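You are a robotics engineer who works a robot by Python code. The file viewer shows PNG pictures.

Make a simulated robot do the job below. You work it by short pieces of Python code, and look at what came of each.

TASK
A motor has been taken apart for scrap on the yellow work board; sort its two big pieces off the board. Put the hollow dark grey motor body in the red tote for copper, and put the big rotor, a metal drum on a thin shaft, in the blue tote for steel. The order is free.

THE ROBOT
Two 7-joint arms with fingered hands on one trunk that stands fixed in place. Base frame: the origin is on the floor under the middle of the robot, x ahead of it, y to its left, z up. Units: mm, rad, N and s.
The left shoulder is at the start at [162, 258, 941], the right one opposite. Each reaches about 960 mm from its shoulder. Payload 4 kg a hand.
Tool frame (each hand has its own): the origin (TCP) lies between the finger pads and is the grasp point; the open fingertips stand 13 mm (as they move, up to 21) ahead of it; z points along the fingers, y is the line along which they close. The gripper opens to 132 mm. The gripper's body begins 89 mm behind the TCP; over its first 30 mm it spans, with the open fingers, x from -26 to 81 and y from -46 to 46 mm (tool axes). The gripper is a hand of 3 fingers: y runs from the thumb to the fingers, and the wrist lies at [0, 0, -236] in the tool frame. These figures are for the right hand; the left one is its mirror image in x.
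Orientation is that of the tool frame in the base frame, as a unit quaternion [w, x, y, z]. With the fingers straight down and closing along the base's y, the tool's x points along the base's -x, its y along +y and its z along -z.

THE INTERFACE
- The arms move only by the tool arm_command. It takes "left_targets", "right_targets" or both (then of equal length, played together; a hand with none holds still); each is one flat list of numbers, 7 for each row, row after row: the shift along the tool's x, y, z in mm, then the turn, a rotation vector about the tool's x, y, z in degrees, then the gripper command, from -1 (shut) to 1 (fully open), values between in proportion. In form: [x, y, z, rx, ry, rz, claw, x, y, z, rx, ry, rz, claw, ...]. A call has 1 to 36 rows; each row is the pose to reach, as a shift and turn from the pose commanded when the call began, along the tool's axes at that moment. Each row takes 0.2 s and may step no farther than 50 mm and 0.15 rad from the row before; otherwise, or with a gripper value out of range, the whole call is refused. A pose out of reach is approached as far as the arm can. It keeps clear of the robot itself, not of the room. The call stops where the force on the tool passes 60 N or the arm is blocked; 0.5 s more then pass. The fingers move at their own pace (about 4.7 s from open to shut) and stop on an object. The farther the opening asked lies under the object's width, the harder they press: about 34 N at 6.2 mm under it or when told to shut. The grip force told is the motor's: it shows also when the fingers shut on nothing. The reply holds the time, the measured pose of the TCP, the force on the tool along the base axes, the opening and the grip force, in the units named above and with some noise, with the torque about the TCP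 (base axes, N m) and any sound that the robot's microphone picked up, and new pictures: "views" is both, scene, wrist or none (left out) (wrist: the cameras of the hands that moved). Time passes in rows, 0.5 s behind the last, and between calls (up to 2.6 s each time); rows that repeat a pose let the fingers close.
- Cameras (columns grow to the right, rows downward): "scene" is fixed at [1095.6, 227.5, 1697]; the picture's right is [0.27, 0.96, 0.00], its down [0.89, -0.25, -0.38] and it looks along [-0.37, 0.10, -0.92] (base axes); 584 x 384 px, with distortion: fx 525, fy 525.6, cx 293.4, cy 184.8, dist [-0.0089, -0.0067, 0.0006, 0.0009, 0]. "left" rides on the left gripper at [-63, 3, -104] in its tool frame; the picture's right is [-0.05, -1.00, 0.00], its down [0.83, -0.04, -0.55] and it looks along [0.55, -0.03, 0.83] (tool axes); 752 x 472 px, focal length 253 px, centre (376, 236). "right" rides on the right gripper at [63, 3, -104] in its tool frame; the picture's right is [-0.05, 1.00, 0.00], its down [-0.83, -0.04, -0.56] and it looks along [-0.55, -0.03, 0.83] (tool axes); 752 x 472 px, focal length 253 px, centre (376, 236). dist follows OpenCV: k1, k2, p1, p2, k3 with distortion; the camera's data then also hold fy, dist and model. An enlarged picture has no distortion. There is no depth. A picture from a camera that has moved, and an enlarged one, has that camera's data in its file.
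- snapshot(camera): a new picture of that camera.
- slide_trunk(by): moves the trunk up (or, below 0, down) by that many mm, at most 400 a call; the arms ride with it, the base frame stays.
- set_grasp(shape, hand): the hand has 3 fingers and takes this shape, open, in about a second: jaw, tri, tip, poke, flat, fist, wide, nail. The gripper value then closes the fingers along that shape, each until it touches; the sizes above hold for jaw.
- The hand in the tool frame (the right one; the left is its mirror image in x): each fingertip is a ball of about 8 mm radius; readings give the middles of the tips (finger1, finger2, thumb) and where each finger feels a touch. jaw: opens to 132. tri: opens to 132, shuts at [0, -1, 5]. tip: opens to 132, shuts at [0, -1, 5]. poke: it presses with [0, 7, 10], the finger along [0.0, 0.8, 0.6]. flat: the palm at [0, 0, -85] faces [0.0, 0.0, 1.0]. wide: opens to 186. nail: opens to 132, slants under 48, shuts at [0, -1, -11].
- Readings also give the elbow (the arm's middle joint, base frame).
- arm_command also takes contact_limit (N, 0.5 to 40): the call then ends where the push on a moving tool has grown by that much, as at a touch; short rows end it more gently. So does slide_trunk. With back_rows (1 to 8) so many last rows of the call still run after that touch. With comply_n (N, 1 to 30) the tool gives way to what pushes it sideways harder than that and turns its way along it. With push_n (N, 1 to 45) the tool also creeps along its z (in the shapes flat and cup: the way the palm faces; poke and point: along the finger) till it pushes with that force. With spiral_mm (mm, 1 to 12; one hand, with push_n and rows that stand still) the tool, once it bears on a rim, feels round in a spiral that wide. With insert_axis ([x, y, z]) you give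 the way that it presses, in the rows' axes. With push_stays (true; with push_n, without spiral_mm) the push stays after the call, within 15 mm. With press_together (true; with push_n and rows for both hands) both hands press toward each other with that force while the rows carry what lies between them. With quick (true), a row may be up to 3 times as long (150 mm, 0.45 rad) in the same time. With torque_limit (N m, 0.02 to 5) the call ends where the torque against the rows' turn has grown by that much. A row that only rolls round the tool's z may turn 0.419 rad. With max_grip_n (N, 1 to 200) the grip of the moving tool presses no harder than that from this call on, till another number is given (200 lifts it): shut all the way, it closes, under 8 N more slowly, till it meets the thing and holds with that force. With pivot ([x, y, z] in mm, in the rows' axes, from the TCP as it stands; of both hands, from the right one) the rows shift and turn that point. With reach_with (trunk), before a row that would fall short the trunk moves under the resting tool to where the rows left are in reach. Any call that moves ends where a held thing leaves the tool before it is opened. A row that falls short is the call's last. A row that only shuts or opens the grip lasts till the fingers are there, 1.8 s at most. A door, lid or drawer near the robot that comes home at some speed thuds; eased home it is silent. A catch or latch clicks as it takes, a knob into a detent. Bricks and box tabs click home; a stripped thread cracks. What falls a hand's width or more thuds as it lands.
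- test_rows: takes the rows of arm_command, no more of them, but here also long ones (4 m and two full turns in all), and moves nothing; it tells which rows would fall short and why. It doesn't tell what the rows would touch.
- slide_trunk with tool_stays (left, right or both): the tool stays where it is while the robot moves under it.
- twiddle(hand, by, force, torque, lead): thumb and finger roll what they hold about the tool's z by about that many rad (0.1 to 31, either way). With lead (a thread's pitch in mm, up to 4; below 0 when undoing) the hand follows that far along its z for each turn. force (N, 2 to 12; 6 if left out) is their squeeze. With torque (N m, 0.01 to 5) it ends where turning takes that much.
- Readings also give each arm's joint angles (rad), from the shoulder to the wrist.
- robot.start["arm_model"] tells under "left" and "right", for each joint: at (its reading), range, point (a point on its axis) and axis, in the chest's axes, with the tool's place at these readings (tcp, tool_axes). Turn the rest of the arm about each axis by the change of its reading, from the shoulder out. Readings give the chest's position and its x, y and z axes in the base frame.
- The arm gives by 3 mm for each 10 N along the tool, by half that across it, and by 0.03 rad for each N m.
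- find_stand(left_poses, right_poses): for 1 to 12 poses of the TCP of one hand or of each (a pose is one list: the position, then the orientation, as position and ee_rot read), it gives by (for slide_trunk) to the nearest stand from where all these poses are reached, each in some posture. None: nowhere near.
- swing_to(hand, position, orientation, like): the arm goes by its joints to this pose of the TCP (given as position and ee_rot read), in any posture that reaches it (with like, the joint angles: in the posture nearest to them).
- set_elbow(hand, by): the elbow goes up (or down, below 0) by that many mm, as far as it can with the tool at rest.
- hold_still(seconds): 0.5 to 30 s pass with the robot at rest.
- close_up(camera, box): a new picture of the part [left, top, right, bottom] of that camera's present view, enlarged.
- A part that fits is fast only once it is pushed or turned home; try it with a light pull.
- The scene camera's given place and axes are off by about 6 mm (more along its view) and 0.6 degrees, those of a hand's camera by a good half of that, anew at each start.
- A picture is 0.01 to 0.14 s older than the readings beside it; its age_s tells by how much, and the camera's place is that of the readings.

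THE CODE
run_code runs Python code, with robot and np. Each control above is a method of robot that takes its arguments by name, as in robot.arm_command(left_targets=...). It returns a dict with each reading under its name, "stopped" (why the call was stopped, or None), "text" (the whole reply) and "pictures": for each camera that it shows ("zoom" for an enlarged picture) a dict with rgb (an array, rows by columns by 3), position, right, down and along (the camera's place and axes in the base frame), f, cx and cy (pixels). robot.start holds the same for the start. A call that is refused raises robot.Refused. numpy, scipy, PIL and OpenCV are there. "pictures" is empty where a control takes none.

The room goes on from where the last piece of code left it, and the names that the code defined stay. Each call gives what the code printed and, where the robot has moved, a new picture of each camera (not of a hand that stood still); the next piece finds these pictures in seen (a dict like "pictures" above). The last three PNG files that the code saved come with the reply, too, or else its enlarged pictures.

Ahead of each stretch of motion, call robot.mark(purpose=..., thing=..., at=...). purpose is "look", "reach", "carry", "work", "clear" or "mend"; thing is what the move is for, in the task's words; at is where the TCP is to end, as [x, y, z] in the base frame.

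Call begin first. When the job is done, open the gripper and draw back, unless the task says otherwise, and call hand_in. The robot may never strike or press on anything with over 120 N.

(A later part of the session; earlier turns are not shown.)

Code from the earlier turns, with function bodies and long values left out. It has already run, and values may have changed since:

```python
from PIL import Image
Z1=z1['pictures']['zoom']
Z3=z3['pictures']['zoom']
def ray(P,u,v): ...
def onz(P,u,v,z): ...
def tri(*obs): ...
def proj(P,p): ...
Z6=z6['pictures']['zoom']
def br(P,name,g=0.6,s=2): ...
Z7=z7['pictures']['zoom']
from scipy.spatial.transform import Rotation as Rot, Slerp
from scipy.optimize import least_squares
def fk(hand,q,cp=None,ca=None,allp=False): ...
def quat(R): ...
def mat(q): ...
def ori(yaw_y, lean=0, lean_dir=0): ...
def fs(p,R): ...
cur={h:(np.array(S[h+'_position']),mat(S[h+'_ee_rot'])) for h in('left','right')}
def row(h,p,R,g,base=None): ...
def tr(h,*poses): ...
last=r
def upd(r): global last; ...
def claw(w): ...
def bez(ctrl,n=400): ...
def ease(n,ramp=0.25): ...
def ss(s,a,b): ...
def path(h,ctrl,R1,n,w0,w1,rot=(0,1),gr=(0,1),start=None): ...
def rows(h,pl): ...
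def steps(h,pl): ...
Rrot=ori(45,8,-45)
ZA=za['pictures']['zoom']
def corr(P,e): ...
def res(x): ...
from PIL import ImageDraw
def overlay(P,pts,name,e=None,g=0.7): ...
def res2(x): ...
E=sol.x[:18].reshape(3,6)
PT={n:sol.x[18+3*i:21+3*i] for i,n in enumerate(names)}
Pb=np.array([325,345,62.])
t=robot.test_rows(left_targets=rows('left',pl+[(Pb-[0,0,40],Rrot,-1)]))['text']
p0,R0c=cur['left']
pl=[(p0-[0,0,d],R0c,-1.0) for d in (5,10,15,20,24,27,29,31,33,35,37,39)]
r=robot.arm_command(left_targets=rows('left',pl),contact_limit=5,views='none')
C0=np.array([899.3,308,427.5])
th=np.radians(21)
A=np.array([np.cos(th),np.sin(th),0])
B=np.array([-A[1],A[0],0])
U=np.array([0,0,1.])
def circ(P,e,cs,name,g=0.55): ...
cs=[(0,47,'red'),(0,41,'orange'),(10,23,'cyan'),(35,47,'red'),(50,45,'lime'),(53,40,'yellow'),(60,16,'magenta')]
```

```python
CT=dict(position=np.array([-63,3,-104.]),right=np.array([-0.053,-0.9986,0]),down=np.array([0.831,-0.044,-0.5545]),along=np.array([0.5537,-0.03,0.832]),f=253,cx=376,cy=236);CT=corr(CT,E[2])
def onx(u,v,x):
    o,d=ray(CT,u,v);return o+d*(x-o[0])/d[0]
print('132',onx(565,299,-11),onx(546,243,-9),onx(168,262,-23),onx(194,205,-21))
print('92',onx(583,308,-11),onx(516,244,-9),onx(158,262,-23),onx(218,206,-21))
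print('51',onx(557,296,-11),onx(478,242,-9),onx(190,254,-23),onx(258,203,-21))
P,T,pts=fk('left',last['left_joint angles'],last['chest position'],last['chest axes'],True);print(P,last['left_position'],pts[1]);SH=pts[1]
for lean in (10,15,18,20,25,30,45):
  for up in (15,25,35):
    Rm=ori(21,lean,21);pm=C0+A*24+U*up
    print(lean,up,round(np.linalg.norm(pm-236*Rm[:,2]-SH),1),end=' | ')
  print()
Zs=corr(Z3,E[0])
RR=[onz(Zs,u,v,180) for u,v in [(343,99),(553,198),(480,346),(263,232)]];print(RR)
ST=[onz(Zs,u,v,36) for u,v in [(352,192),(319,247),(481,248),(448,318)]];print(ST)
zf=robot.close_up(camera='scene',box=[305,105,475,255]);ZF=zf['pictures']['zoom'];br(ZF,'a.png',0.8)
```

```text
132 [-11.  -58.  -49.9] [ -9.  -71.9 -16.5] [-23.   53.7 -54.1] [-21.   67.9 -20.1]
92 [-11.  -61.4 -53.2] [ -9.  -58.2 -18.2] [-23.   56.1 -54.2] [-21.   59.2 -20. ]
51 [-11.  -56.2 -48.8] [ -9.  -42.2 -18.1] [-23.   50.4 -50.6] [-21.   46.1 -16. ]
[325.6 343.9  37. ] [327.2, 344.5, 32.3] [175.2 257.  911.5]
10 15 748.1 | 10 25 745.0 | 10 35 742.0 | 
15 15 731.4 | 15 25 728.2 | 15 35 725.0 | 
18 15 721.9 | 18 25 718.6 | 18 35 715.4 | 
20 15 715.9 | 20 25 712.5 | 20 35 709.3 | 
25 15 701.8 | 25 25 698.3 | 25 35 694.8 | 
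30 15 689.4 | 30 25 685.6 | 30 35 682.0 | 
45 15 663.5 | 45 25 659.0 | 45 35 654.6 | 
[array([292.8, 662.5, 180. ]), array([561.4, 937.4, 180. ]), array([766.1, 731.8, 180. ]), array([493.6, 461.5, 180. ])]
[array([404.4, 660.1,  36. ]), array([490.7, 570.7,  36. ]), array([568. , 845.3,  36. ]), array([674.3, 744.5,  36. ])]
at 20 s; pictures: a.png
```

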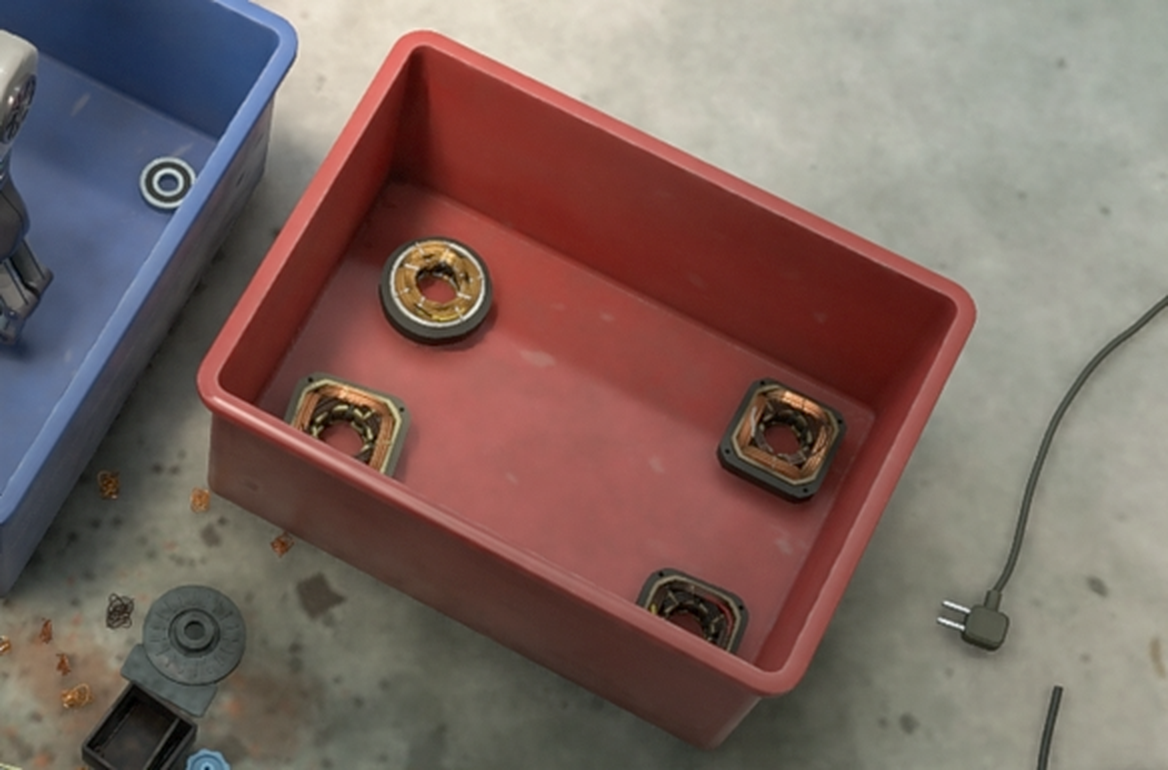

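```python
e1=onz(corr(Z7,E[0]),445,0,379);e2=onz(corr(Z7,E[0]),352,385,379);nn=np.cross(e1-e2,U);nn/=np.linalg.norm(nn)
print('boss to edge',[(C0+A*ax+B*39-e1)@nn for ax in (0,35)])
Rm=ori(21,25,21);Pm=C0+32*A+24*U;prem=Pm+U*75-A*4
p0,R0c=cur['left']
rel=[(p0,R0c,claw(80))]
pl=path('left',[p0+[0,0,380],[330,345,590],[780,325,600],prem],Rm,27,80,94,rot=(0.2,0.92),gr=(0.2,0.6))
print(steps('left',pl));print(np.array([a[0] for a in pl]))
t=robot.test_rows(left_targets=rows('left',pl+[(Pm,Rm,0)]))['text'];print(t)
if t.startswith('every row'):
    robot.mark(purpose='clear',thing='big rotor',at=[float(x) for x in p0])
    r=robot.arm_command(left_targets=rows('left',rel),views='none');upd(r);print(r['left_width'],r['stopped'])
    robot.mark(purpose='reach',thing='hollow dark grey motor body',at=[float(x) for x in prem])
    r=robot.arm_command(left_targets=rows('left',pl));upd(r);print(r['stopped'],r['text'])
```

```text
boss to edge [np.float64(-31.08308013741329), np.float64(-3.7160548107050575)]
(np.float64(45.9), 0.048)
[[327.2 344.5  40.3]
 [327.2 344.5  55.1]
 [327.3 344.5  76.6]
 [327.5 344.5 105. ]
 [328.  344.5 140.2]
 [329.5 344.4 182.1]
 [332.5 344.3 227.9]
 [337.7 344.1 273.5]
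 [346.2 343.8 318.6]
 [358.9 343.3 362.6]
 [377.3 342.5 404.6]
 [402.1 341.5 443.1]
 [433.4 340.1 476.6]
 [470.1 338.5 504. ]
 [510.6 336.8 525.3]
 [553.6 334.9 541.1]
 [598.  332.9 552.3]
 [643.3 330.9 559.4]
 [689.  328.9 563. ]
 [734.8 326.8 563.5]
 [780.6 324.7 561. ]
 [822.2 322.8 556. ]
 [856.7 321.3 549.5]
 [884.1 320.  542.4]
 [904.6 319.  535.6]
 [918.2 318.4 529.9]
 [925.4 318.  526.5]]
left hand would fall short: row 26, 27, 28 (row 26: joint 1, 2 at its end (1 is at the shoulder); short by 11.0 mm and 0.0 rad; another posture of the arm reaches the last pose; with reach_with the robot looks for a place from which the rows are in reach)
left fingertips at the last pose, as now bent (base frame): [[963.0, 319.0, 461.0], [954.0, 341.0, 461.0], [900.0, 307.0, 433.0]]
at 20 s; pictures: scene
```

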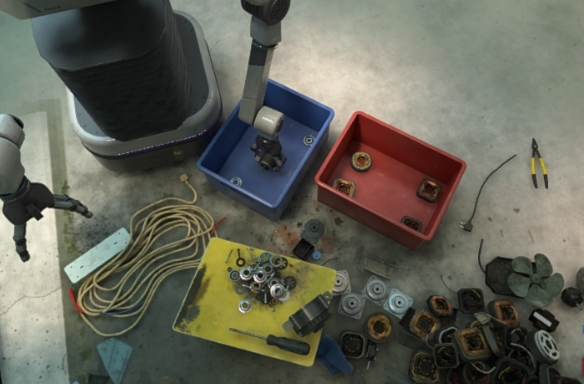

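```python
cands={
'a':[p0+[0,0,290],[400,350,330],[700,340,640],prem],
'b':[p0+[0,0,300],[420,370,270],[660,380,620],prem],
'c':[p0+[0,0,300],[400,320,330],[680,290,640],prem]}
PL={}
for k,c in cands.items():
  for rot in ((0.2,0.92),(0.45,0.95)):
    pl=path('left',c,Rm,25,80,94,rot=rot,gr=(0.2,0.6));PL[k,rot]=pl
    print(k,rot,steps('left',pl),robot.test_rows(left_targets=rows('left',pl+[(Pm,Rm,0)]))['text'].split('\n')[0])
  print(np.array([a[0] for a in pl])[4::2].round().tolist())
```

```text
a (0.2, 0.92) (np.float64(45.1), 0.052) every row is in reach
a (0.45, 0.95) (np.float64(45.1), 0.075) every row is in reach
[[334.0, 345.0, 145.0], [355.0, 345.0, 231.0], [399.0, 345.0, 310.0], [459.0, 344.0, 376.0], [529.0, 342.0, 433.0], [605.0, 340.0, 482.0], [686.0, 336.0, 520.0], [773.0, 330.0, 545.0], [853.0, 324.0, 548.0], [904.0, 320.0, 536.0], [925.0, 318.0, 526.0]]
b (0.2, 0.92) (np.float64(44.4), 0.052) every row is in reach
b (0.45, 0.95) (np.float64(44.4), 0.075) every row is in reach
[[334.0, 346.0, 143.0], [359.0, 351.0, 227.0], [407.0, 356.0, 301.0], [470.0, 361.0, 363.0], [539.0, 362.0, 419.0], [613.0, 360.0, 467.0], [692.0, 355.0, 508.0], [776.0, 346.0, 534.0], [854.0, 333.0, 541.0], [904.0, 323.0, 533.0], [925.0, 318.0, 526.0]]
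c (0.2, 0.92) (np.float64(45.3), 0.052) every row is in reach
c (0.45, 0.95) (np.float64(45.3), 0.075) every row is in reach
[[333.0, 343.0, 145.0], [354.0, 338.0, 232.0], [396.0, 331.0, 312.0], [455.0, 323.0, 380.0], [525.0, 316.0, 437.0], [602.0, 311.0, 485.0], [684.0, 308.0, 523.0], [772.0, 308.0, 546.0], [853.0, 312.0, 547.0], [904.0, 316.0, 535.0], [925.0, 318.0, 526.0]]
at 20 s; pictures: scene
```

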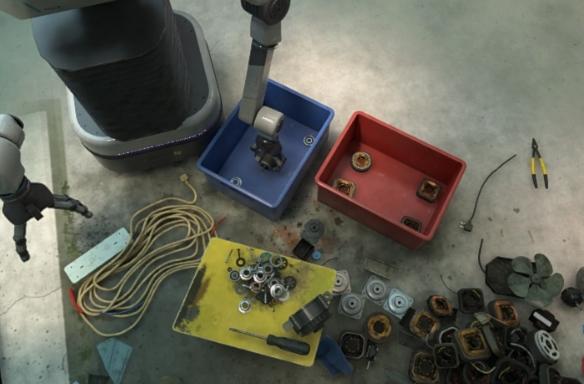

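```python
pl=PL['a',(0.2,0.92)]
robot.mark(purpose='clear',thing='big rotor',at=[float(x) for x in p0])
r=robot.arm_command(left_targets=[0,0,0,0,0,0,claw(80)],views='none');upd(r);print(r['left_width'],r['stopped'])
if r['left_width']>70:
    robot.mark(purpose='reach',thing='hollow dark grey motor body',at=[float(x) for x in prem])
    r=robot.arm_command(left_targets=rows('left',pl));upd(r);print(r['stopped'],r['text'])
```

```text
78.4 None
None clock: 27.1
left_position: [925.2, 318.1, 523.1]
left_ee_rot: [0.12, 0.554, 0.804, 0.178]
left_contact_force: [-1.0, -0.1, 0.5]
left_torque: [-0.04, 0.03, 0.04]
left_width: 91.8
left_grasp_force: 0.1
left_shape: jaw
left_fingertips: [[-12.6, 55.1, 5.1], [12.1, 53.2, 5.1], [0.2, -56.6, 3.7]]
left_joint angles: [1.506, 0.389, -0.923, 1.021, 0.574, -1.278, 0.86]
left_elbow: [454.1, 363.3, 743.8]
right_position: [640.2, -170.8, 628.7]
right_ee_rot: [0.131, -0.256, 0.958, -0.012]
right_contact_force: [0.7, 0.0, 0.2]
right_torque: [0.01, 0.0, 0.0]
right_width: 131.8
right_grasp_force: 0.2
right_shape: jaw
right_fingertips: [[11.7, 74.2, 5.3], [-12.4, 74.4, 5.4], [0.4, -75.3, 3.9]]
right_joint angles: [1.651, 0.929, -1.29, 2.281, 1.063, -1.557, -0.803]
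right_elbow: [382.1, -511.1, 817.5]
left joints allow a turn about the tool's z of: [4.014, -2.443]
trunk travel left (down, up): [-1.0, 460.0]
chest position: [149.3, 1.0, 927.5]
chest axes: [[0.8556, 0.0, -0.5176], [0.0, 1.0, 0.0001], [0.5176, -0.0001, 0.8556]]
at 27 s; pictures: scene, left
```

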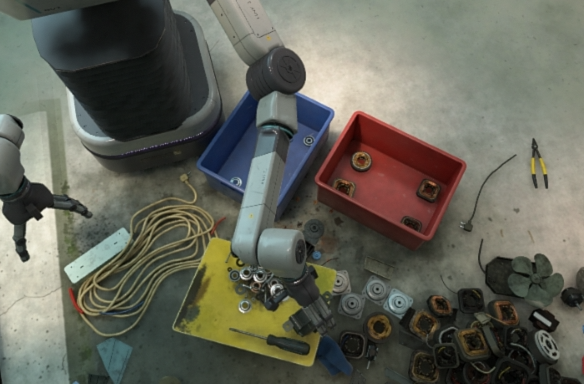

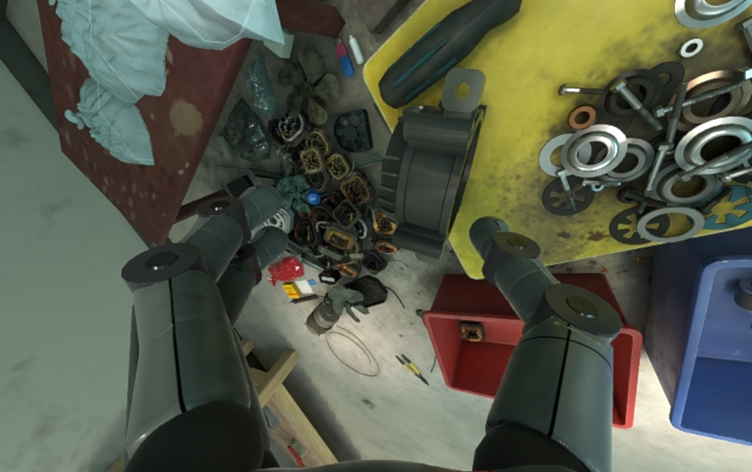

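```python
L2=seen['left']
zg=robot.close_up(camera='left',box=[250,60,590,280]);ZG=zg['pictures']['zoom'];circ(ZG,E[2],cs,'a.png')
print(proj(corr(ZG,E[2]),PT['ear'])*2)
pl=path('left',[Pm],Rm,8,92,84)
print(robot.test_rows(left_targets=rows('left',pl))['text'])
```

```text
[929.3 125.3]
every row is in reach
left fingertips at the last pose, as now bent (base frame): [[982.0, 325.0, 472.0], [973.0, 348.0, 472.0], [884.0, 301.0, 426.0]]
at 27 s; pictures: scene, a.png
```

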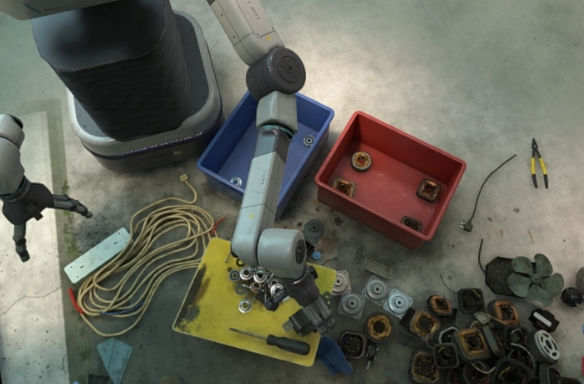

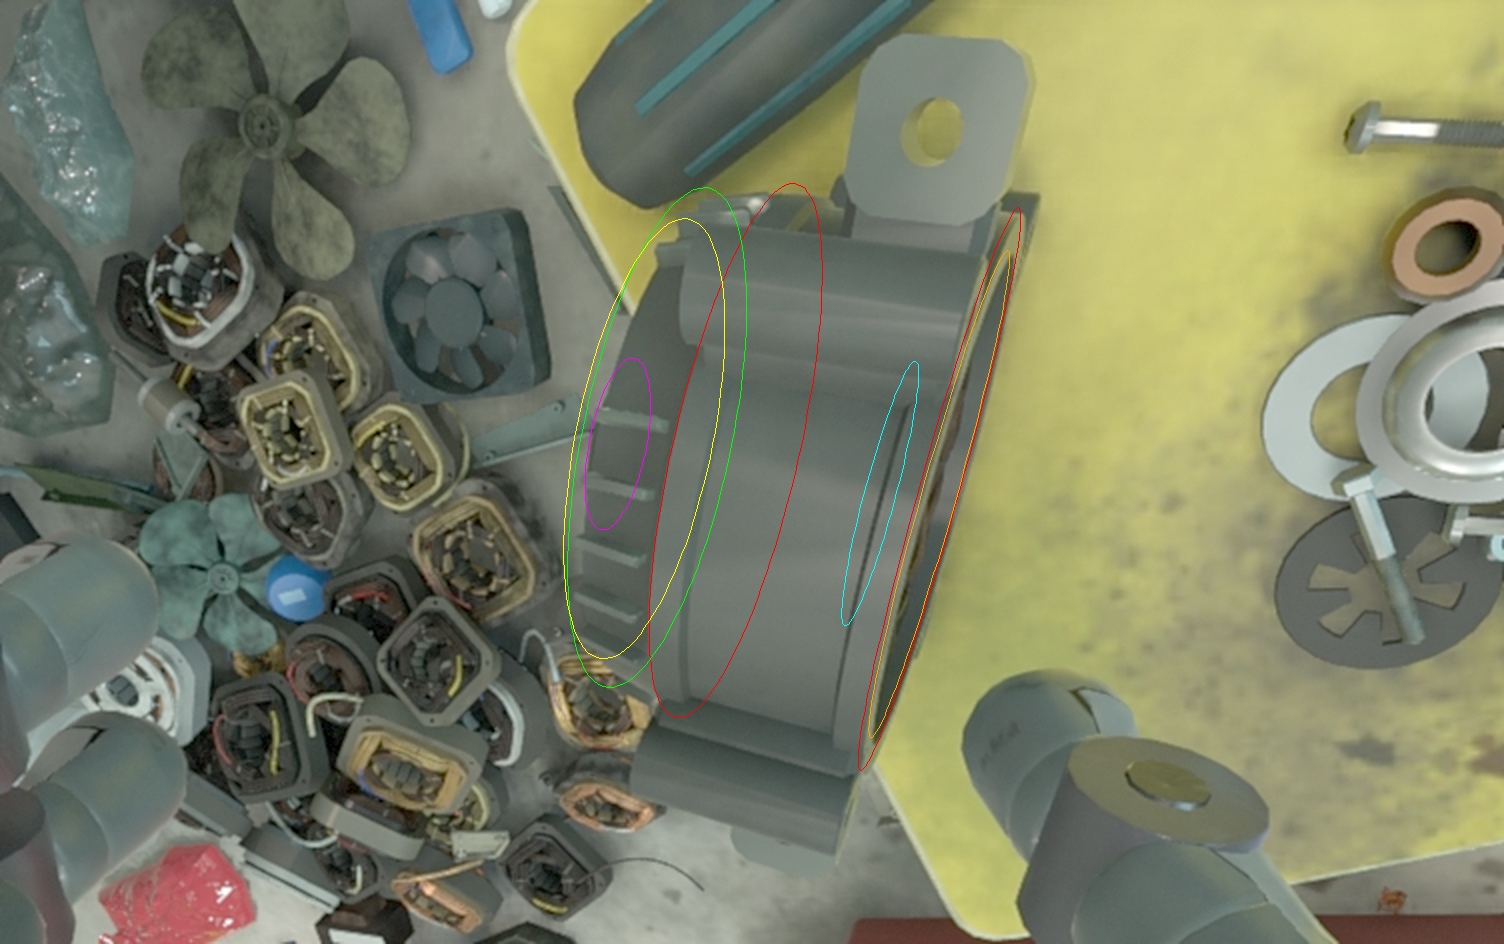

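```python
Pm=C0+31*A+22*U
pl=path('left',[Pm],Rm,7,92,80,gr=(0.55,1))
pl+=[(Pm,Rm,-1.0)]
t=robot.test_rows(left_targets=rows('left',pl))['text'];print(t)
if t.startswith('every row'):
    robot.mark(purpose='reach',thing='hollow dark grey motor body',at=[float(x) for x in Pm])
    r=robot.arm_command(left_targets=rows('left',pl));upd(r);print(r['stopped'],r['text'][:600])
    p,R=cur['left'];M=np.c_[A,B,U]
    print((p-C0)@M,[(p+R@t-C0)@M for t in r['left_fingertips']])
```

```text
every row is in reach
left fingertips at the last pose, as now bent (base frame): [[981.0, 325.0, 470.0], [972.0, 347.0, 470.0], [883.0, 300.0, 424.0]]
None clock: 31.1
left_position: [930.9, 319.0, 446.7]
left_ee_rot: [0.123, 0.553, 0.804, 0.182]
left_contact_force: [0.4, -0.2, -7.4]
left_torque: [0.11, -0.31, 0.05]
left_width: 26.9
left_grasp_force: 34.4
left_shape: jaw
left_fingertips: [[-11.4, 15.9, 2.7], [11.9, 16.1, 3.4], [-0.3, -11.0, -2.2]]
left_touch: [[-11.4, 11.8, 0.6], [11.8, 12.1, 0.2], [0.0, -20.7, -23.9]]
left_joint angles: [1.477, 0.3, -0.958, 0.799, 0.543, -1.084, 0.845]
left_elbow: [456.0, 333.5, 727.1]
right_position: [641.0, -169.9, 631.5]
right_ee_rot: [0.131, -0.257, 0.958, -0.011]
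right_contact_force: [-0.5, 0.3, 0.0]
right_
[33.4 -1.1 19.2] [array([ 49. , -12.5,  23.5]), array([49.4, 10.8, 23.1]), array([22.6, -1.3, 16.5])]
at 31 s; pictures: scene, left
```

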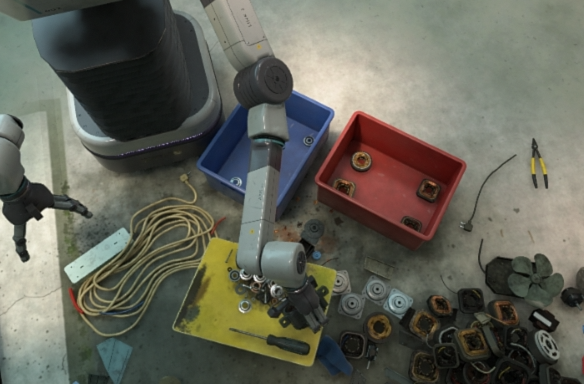

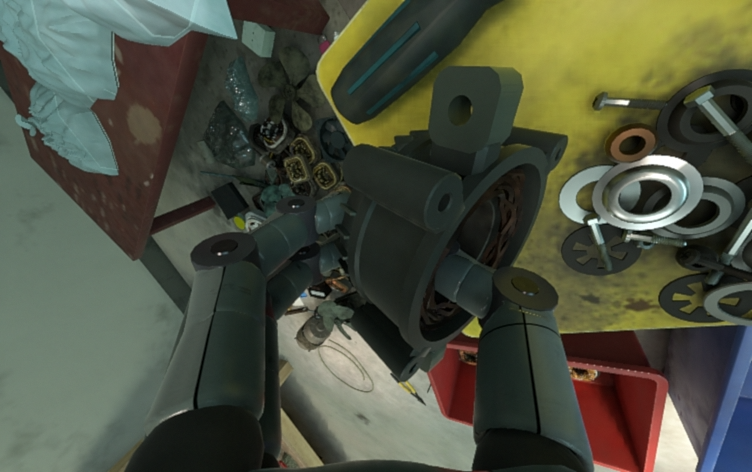

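```python
L3=seen['left']
MP={n:(PT[n]-C0)@M for n in('ear','boss1','boss2','bossL')};print(MP)
def pnp(obs):
    p,R=cur['left']
    def f(x):
        Rr=Rot.from_rotvec(x[3:]).as_matrix()
        return np.concatenate([proj(CT,x[:3]+Rr@MP[n])-uv for n,uv in obs.items()])
    s=least_squares(f,np.r_[Rm.T@(C0-Pm),Rot.from_matrix(Rm.T@M).as_rotvec()])
    return s.x[:3],Rot.from_rotvec(s.x[3:]).as_matrix(),s.fun
tm,Rtm,fun=pnp(dict(ear=(460,109),boss1=(444,203),bossL=(556,155),boss2=(410,367)))
p,R=cur['left'];print(tm,fun);print('front centre',(p+R@tm-C0)@M,'rot',np.degrees(Rot.from_matrix(M.T@R@Rtm).as_rotvec()))
print('tips in motor',[Rtm.T@(np.array(t)-tm) for t in last['left_fingertips']],'touch',[Rtm.T@(np.array(t)-tm) for t in last['left_touch']])
zh=robot.close_up(camera='left',box=[200,60,640,390]);ZH=zh['pictures']['zoom'];br(ZH,'a.png',0.55)
zi=robot.close_up(camera='scene',box=[265,265,355,355]);br(zi['pictures']['zoom'],'b.png',0.6)
print(zi['text'][:700])
```

```text
{'ear': array([ 11.6, -58. ,  22.3]), 'boss1': array([  0.5, -38.9,  38.5]), 'boss2': array([ 0.5, 39.3, 38.4]), 'bossL': array([ -0.6, -39.2, -37.7])}
[ -0.8 -45.6 -20.4] [-0.   0.6  0.2 -0.4  0.1 -0.6 -0.4  0.2]
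front centre [-16.5  -1.9  18.1] rot [-0.3 23.6  0.7]
tips in motor [array([ 57.7, -11.5,  31.2]), array([58.6, 11.8, 31.1]), array([36.5,  0. , 14.2])] touch [array([ 53.4, -11.4,  29.4]), array([53.6, 11.8, 30.2]), array([13.7,  0.4, 21.1])]
4.28 times; it has an f, cx and cy of its own
at 31 s; pictures: a.png, b.png
```

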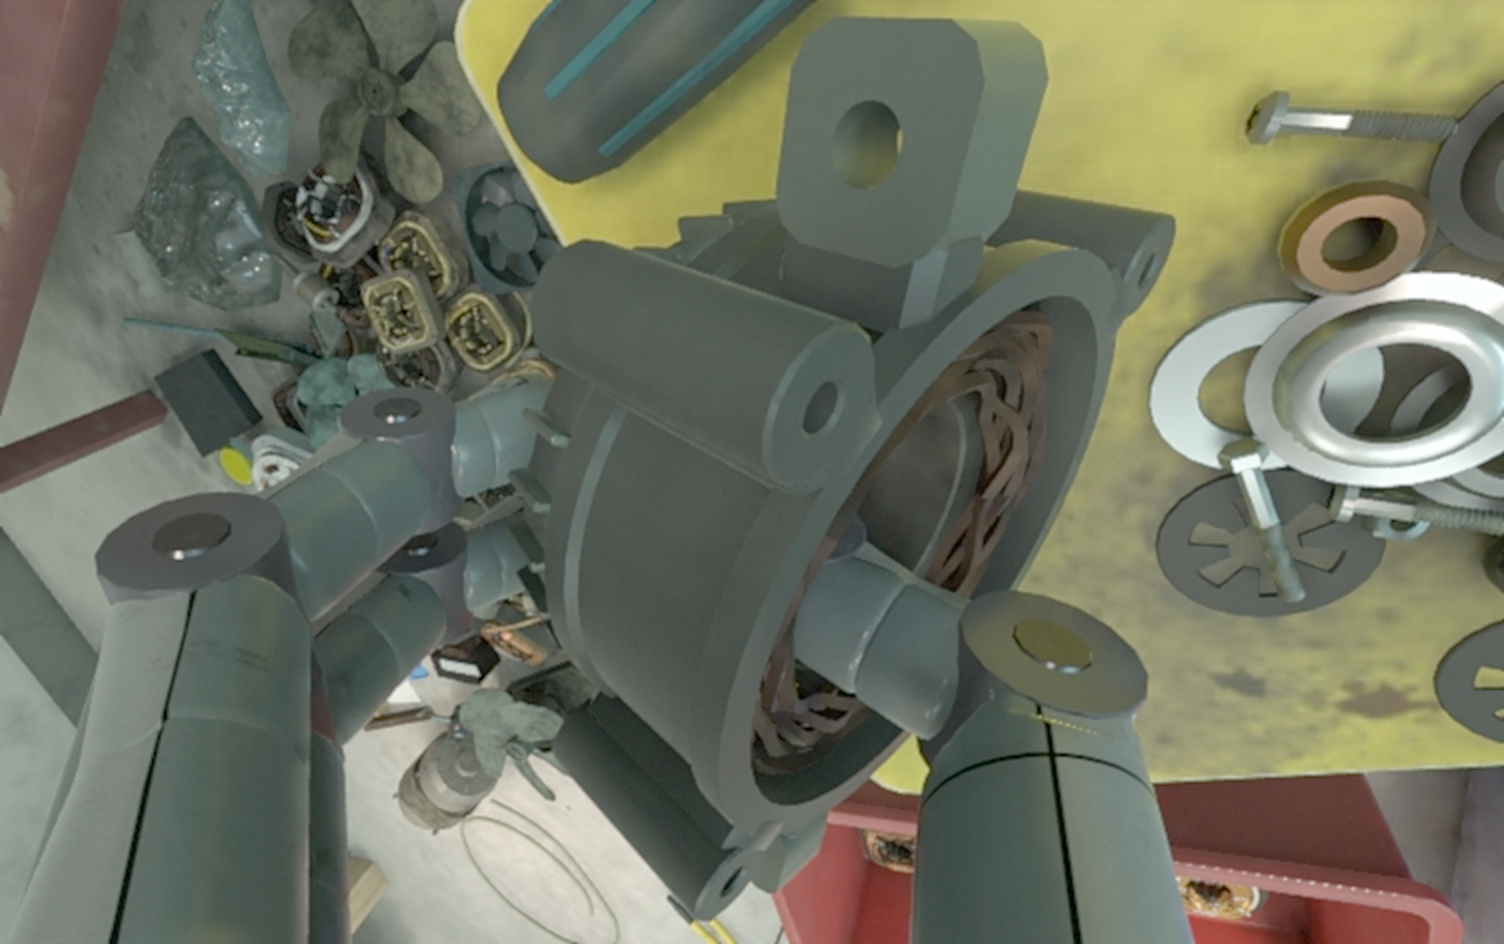

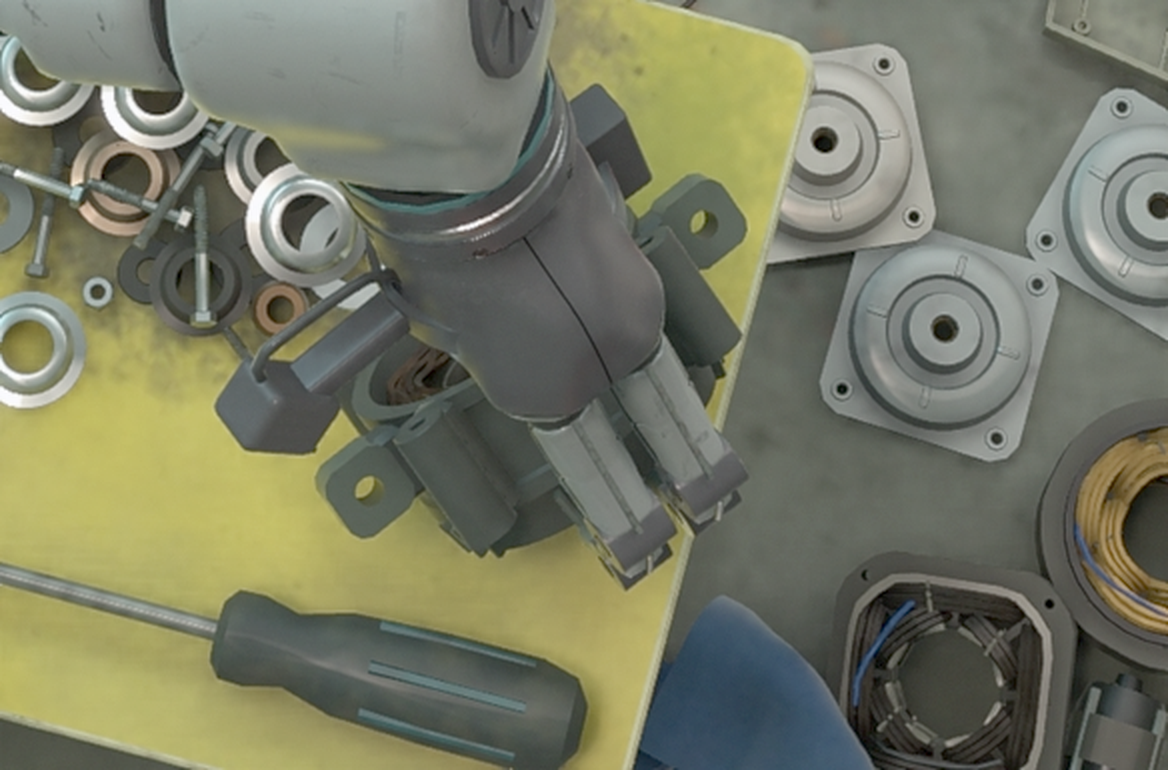

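```python
hd=45.3;N=np.array([np.cos(np.radians(hd)),np.sin(np.radians(hd)),0]);Tt=np.array([N[1],-N[0],0]);O=np.array([176,257,0.])
ns=lambda q:np.array([(q-O)@N,(q-O)@Tt,q[2]])
print([ns(q) for q in RR]);ZFc=corr(ZF,E[0])
print('st2 corner',ns(onz(ZFc,205,201,30)),ns(onz(ZFc,197,236,30)),'st1',ns(onz(ZFc,244,157,30)))
def carry(Pr,Rr,n=26):
    p0=cur['left'][0]
    return path('left',[p0+[-5,0,120],[850,440,570],[Pr[0]+30,Pr[1]+10,520],[Pr[0],Pr[1],380],Pr],Rr,n,0,0,rot=(0.1,0.8))
for lean in (33,37):
  for z in (135,125,120,115,110,100):
    Pr=O+N*528-Tt*58+U*z;Rr=ori(hd+3,lean,hd+3)
    pl=carry(Pr,Rr);print(lean,z,steps('left',pl),robot.test_rows(left_targets=rows('left',pl))['text'].split('\n')[0][:190])
print(np.array([np.r_[a[0],ns(a[0])[:2]] for a in pl]))
```

```text
[array([ 370.4, -202.2,  180. ]), array([ 754.7, -204.6,  180. ]), array([752.6,  85.4, 180. ]), array([368.8,  81.9, 180. ])]
st2 corner [471.5 -36.2  30. ] [484.8  13.6  30. ] st1 [ 488.4 -119.4   30. ]
33 135 (np.float64(41.0), 0.042) every row is in reach
33 125 (np.float64(41.4), 0.042) every row is in reach
33 120 (np.float64(41.6), 0.042) every row is in reach
33 115 (np.float64(41.9), 0.042) every row is in reach
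33 110 (np.float64(42.1), 0.042) every row is in reach
33 100 (np.float64(42.5), 0.042) left hand would fall short: row 25, 26 (row 25: the arm is stretched; short by 5.0 mm and 0.0 rad; no clear posture reaches the last pose from here; with reach_with the robot looks for a pla
37 135 (np.float64(41.0), 0.044) every row is in reach
37 125 (np.float64(41.4), 0.044) every row is in reach
37 120 (np.float64(41.6), 0.044) every row is in reach
37 115 (np.float64(41.9), 0.044) every row is in reach
37 110 (np.float64(42.1), 0.044) every row is in reach
37 100 (np.float64(42.5), 0.044) left hand would fall short: row 26 (row 26: the arm is stretched; short by 8.0 mm and 0.0 rad; no clear posture reaches the last pose from here; with reach_with the robot looks for a place f
[[930.5 319.2 454.2 574.9 492.5]
 [928.8 320.8 468.1 574.9 490.2]
 [923.8 326.5 487.1 575.4 482.6]
 [912.  340.  507.3 576.7 464.8]
 [892.  361.9 522.9 578.2 435.2]
 [864.8 389.9 532.1 579.  396.1]
 [834.5 419.6 535.  578.7 353.7]
 [803.5 448.6 533.4 577.6 311.3]
 [772.2 476.9 528.3 575.7 269.1]
 [740.8 504.3 520.1 573.  227.5]
 [709.4 530.7 508.8 569.8 186.6]
 [678.5 556.  494.4 566.  146.8]
 [648.2 579.9 476.6 561.6 108.5]
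 [619.1 602.  454.9 556.9  72.3]
 [592.  621.7 428.8 551.9  39.1]
 [567.8 638.6 398.3 546.8  10.1]
 [547.5 651.8 363.4 542.  -13.6]
 [531.8 661.4 325.1 537.7 -31.5]
 [520.6 667.5 284.6 534.2 -43.8]
 [513.3 671.  242.9 531.5 -51.4]
 [509.2 672.5 202.9 529.7 -55.4]
 [507.3 673.  169.3 528.8 -57.1]
 [506.5 673.1 142.2 528.3 -57.8]
 [506.2 673.1 121.6 528.1 -58. ]
 [506.2 673.1 107.5 528.  -58. ]
 [506.2 673.1 100.  528.  -58. ]]
at 31 s; pictures: scene
```

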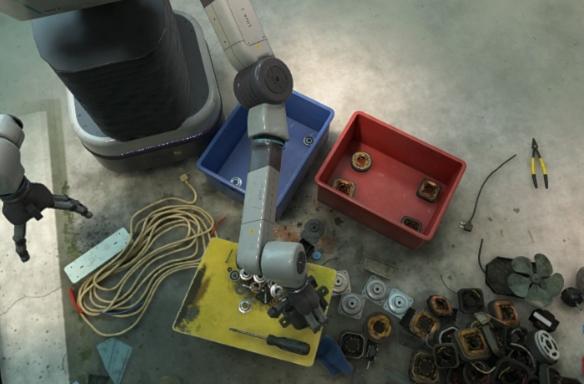

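```python
Pr=O+N*530-Tt*58+U*110;Rr=ori(hd+3,34,hd+3)
pl=carry(Pr,Rr,30)
t=robot.test_rows(left_targets=rows('left',pl))['text'];print(steps('left',pl),t)
if t.startswith('every row'):
    robot.mark(purpose='carry',thing='hollow dark grey motor body',at=[float(x) for x in Pr])
    r=robot.arm_command(left_targets=rows('left',pl));upd(r);print(r['stopped'],r['text']);print(ns(cur['left'][0]))
```

```text
(np.float64(36.5), 0.037) left hand would fall short: row 29 (row 29: the arm is stretched; short by 4.0 mm and 0.0 rad; no clear posture reaches the last pose from here; with reach_with the robot looks for a place from which the rows are in reach)
left fingertips at the last pose, as now bent (base frame): [[524.0, 674.0, 120.0], [506.0, 690.0, 120.0], [498.0, 663.0, 109.0]]
at 31 s; pictures: scene
```

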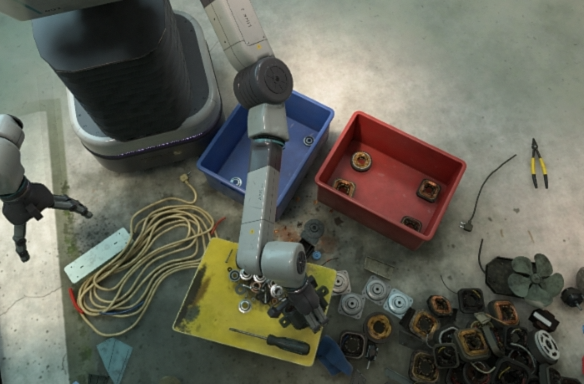

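```python
Pr=O+N*528-Tt*58+U*113;Rr=ori(hd+3,34,hd+3)
pl=carry(Pr,Rr,30)
t=robot.test_rows(left_targets=rows('left',pl))['text'];print(steps('left',pl),t)
if t.startswith('every row'):
    robot.mark(purpose='carry',thing='hollow dark grey motor body',at=[float(x) for x in Pr])
    r=robot.arm_command(left_targets=rows('left',pl));upd(r);print(r['stopped'],r['text']);print(ns(cur['left'][0]))
```

```text
(np.float64(36.3), 0.037) every row is in reach
left fingertips at the last pose, as now bent (base frame): [[522.0, 673.0, 123.0], [504.0, 689.0, 123.0], [497.0, 662.0, 112.0]]
None clock: 40.9
left_position: [501.7, 670.1, 115.7]
left_ee_rot: [0.102, 0.34, 0.894, 0.273]
left_contact_force: [0.2, -0.1, -12.5]
left_torque: [0.23, -0.18, 0.01]
left_width: 23.8
left_grasp_force: 34.0
left_shape: jaw
left_fingertips: [[-11.5, 16.6, 4.2], [12.4, 16.8, 4.0], [-0.3, -11.0, -2.2]]
left_touch: [[-10.8, 11.4, 1.7], [11.4, 11.5, 0.9], [0.0, -7.5, 3.9]]
left_joint angles: [0.831, 0.265, 0.789, 0.272, -0.501, -0.079, 0.499]
left_elbow: [292.6, 369.7, 610.9]
right_position: [640.6, -168.5, 631.1]
right_ee_rot: [0.13, -0.255, 0.958, -0.012]
right_contact_force: [-0.1, 0.6, 0.4]
right_torque: [-0.03, 0.0, 0.0]
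right_width: 131.8
right_grasp_force: 0.1
right_shape: jaw
right_fingertips: [[11.7, 74.2, 5.3], [-12.4, 74.4, 5.4], [0.4, -75.3, 3.9]]
right_joint angles: [1.644, 0.927, -1.297, 2.274, 1.058, -1.55, -0.806]
right_elbow: [382.2, -514.5, 816.2]
left joints allow a turn about the tool's z of: [4.189, -4.014]
trunk travel left (down, up): [-1.0, 460.0]
chest position: [147.0, 1.3, 930.3]
chest axes: [[0.8582, -0.0009, -0.5133], [0.0, 1.0, -0.0017], [0.5133, 0.0015, 0.8582]]
[522.7 -59.1 115.7]
at 41 s; pictures: scene, left
```

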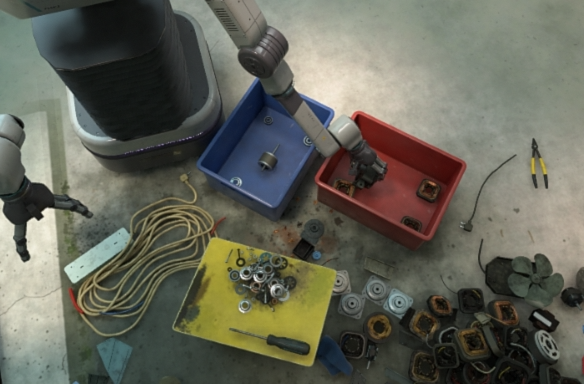

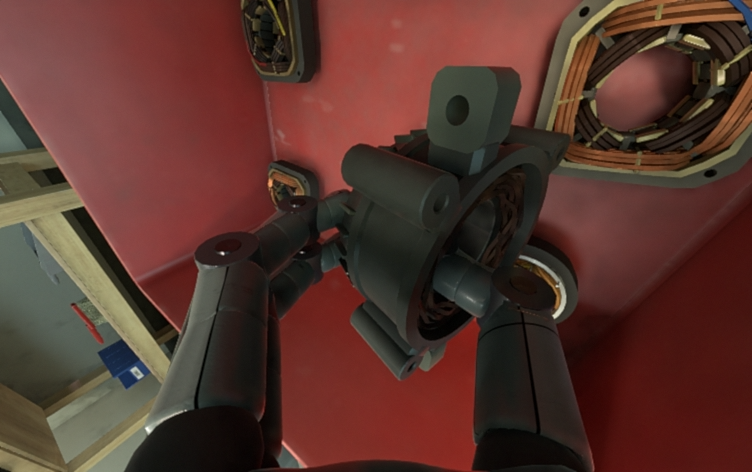

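```python
robot.mark(purpose='clear',thing='hollow dark grey motor body',at=[float(x) for x in cur['left'][0]])
rw=[]
for w in np.arange(20,101,4): rw+=[0,0,0,0,0,0,claw(w)]
r=robot.arm_command(left_targets=rw);upd(r);print(r['stopped'],r['text']);print(ns(cur['left'][0]))
zj=robot.close_up(camera='scene',box=[305,105,475,255]);br(zj['pictures']['zoom'],'a.png',0.7)
```

```text
None clock: 48.6
left_position: [503.5, 670.4, 115.2]
left_ee_rot: [0.102, 0.34, 0.895, 0.27]
left_contact_force: [0.5, 0.5, -0.1]
left_mean force: [-0.09, -0.02, -2.9]
left_torque: [0.0, 0.0, 0.01]
left_width: 97.8
left_grasp_force: 0.0
left_shape: jaw
left_fingertips: [[-12.3, 57.8, 4.2], [12.1, 57.5, 5.0], [-0.2, -58.4, 4.3]]
left_joint angles: [0.834, 0.278, 0.738, 0.26, -0.461, -0.084, 0.513]
left_elbow: [293.8, 369.7, 610.2]
right_position: [640.4, -169.0, 631.3]
right_ee_rot: [0.13, -0.255, 0.958, -0.012]
right_contact_force: [0.0, 0.1, 0.6]
right_mean force: [0.06, -0.03, 0.06]
right_torque: [-0.01, -0.02, -0.02]
right_width: 131.8
right_grasp_force: 0.0
right_shape: jaw
right_fingertips: [[11.7, 74.2, 5.3], [-12.4, 74.4, 5.4], [0.4, -75.3, 3.9]]
right_joint angles: [1.651, 0.927, -1.292, 2.278, 1.063, -1.557, -0.805]
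right_elbow: [387.0, -509.6, 817.2]
left joints allow a turn about the tool's z of: [4.189, -4.014]
trunk travel left (down, up): [-1.0, 460.0]
chest position: [147.4, -0.2, 927.6]
chest axes: [[0.8562, -0.0002, -0.5166], [0.0, 1.0, -0.0005], [0.5166, 0.0004, 0.8562]]
[524.2 -58.  115.2]
at 49 s; pictures: scene, left, a.png
```

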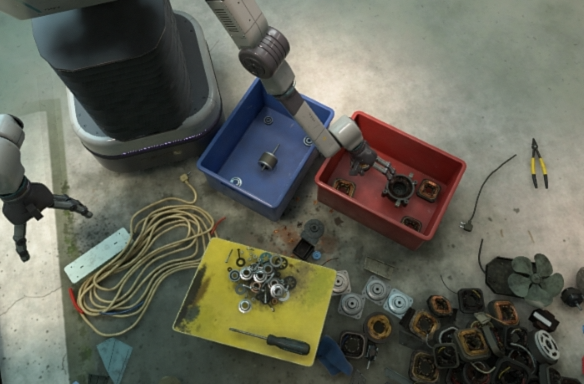

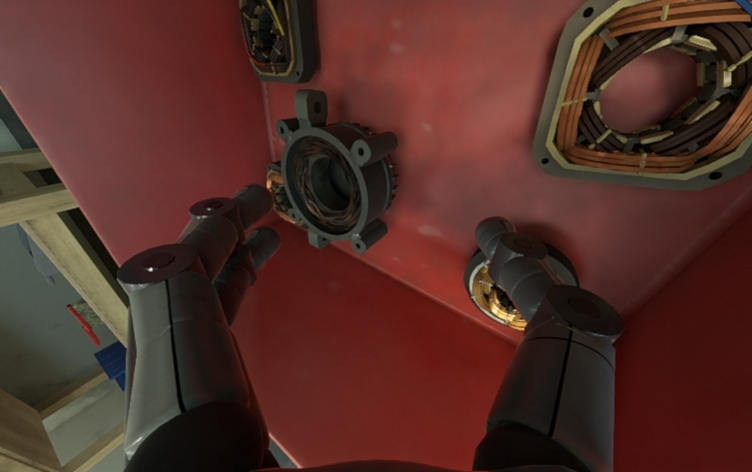

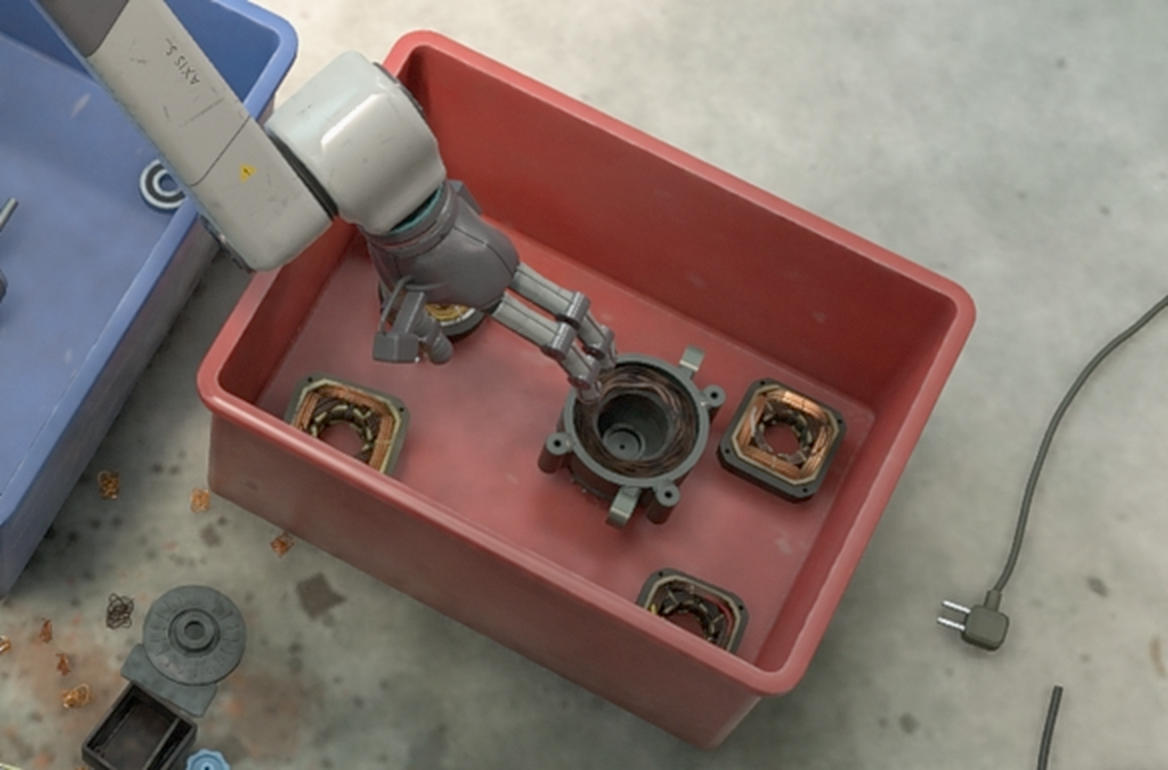

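```python
p0,R0c=cur['left'];Pe=p0+U*270-N*20
pl=path('left',[p0+U*140,Pe],R0c,11,100,132,gr=(0.15,0.8))
t=robot.test_rows(left_targets=rows('left',pl))['text'];print(steps('left',pl),t)
if t.startswith('every row'):
    robot.mark(purpose='clear',thing='hollow dark grey motor body',at=[float(x) for x in Pe])
    r=robot.arm_command(left_targets=rows('left',pl));upd(r);print(r['stopped'],r['text'][:330])
    a=robot.close_up(camera='scene',box=[160,220,360,380])['pictures']['zoom'];b=robot.close_up(camera='scene',box=[180,60,480,260])['pictures']['zoom']
    Image.fromarray(np.vstack([np.hstack([Z1['rgb'],a['rgb']]),np.hstack([Z3['rgb'],b['rgb']])])).save('a.png')
```

```text
(np.float64(30.6), 0.0) every row is in reach
left fingertips at the last pose, as now bent (base frame): [[531.0, 686.0, 415.0], [513.0, 702.0, 414.0], [457.0, 621.0, 350.0]]
None clock: 51.7
left_position: [488.4, 654.4, 387.9]
left_ee_rot: [0.104, 0.341, 0.894, 0.27]
left_contact_force: [0.9, -0.3, 0.0]
left_torque: [0.03, 0.01, 0.01]
left_width: 131.1
left_grasp_force: 0.1
left_shape: jaw
left_fingertips: [[-12.1, 74.2, 5.0], [11.4, 74.2, 5.2], [-0.1, -75.4, 4.1]]
left_joint angles: [0.159, 0.223, 0.48
at 52 s; pictures: scene, left, a.png
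```

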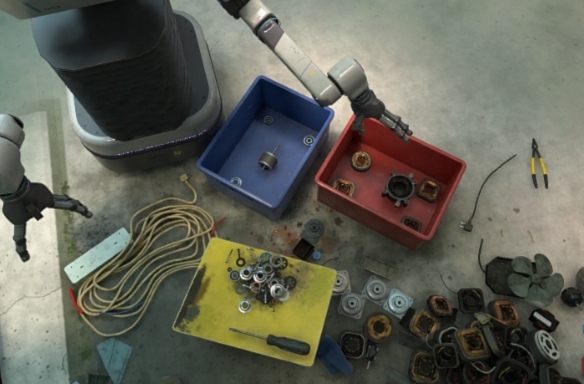

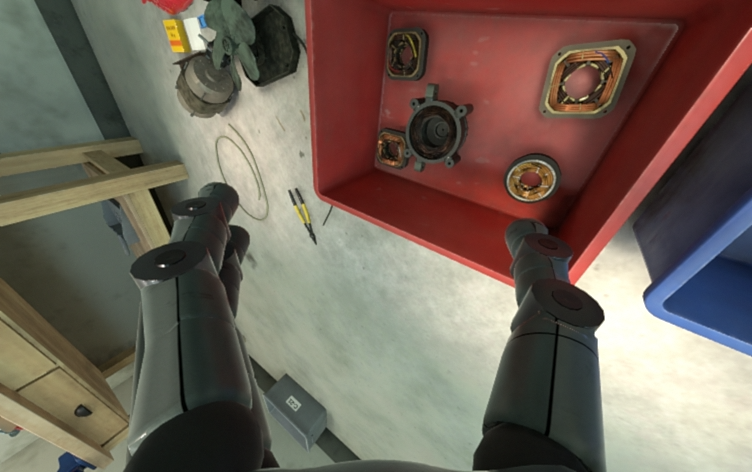

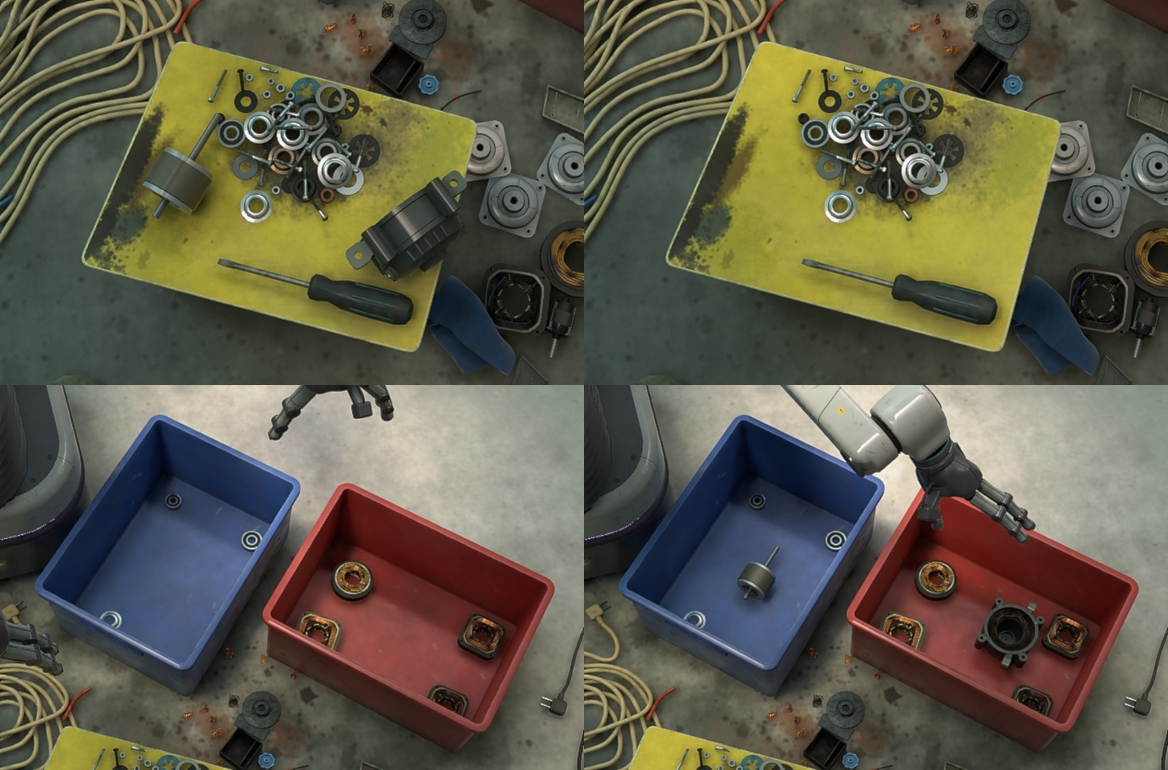

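Request:
hand_in()

```text
Handed in.
```

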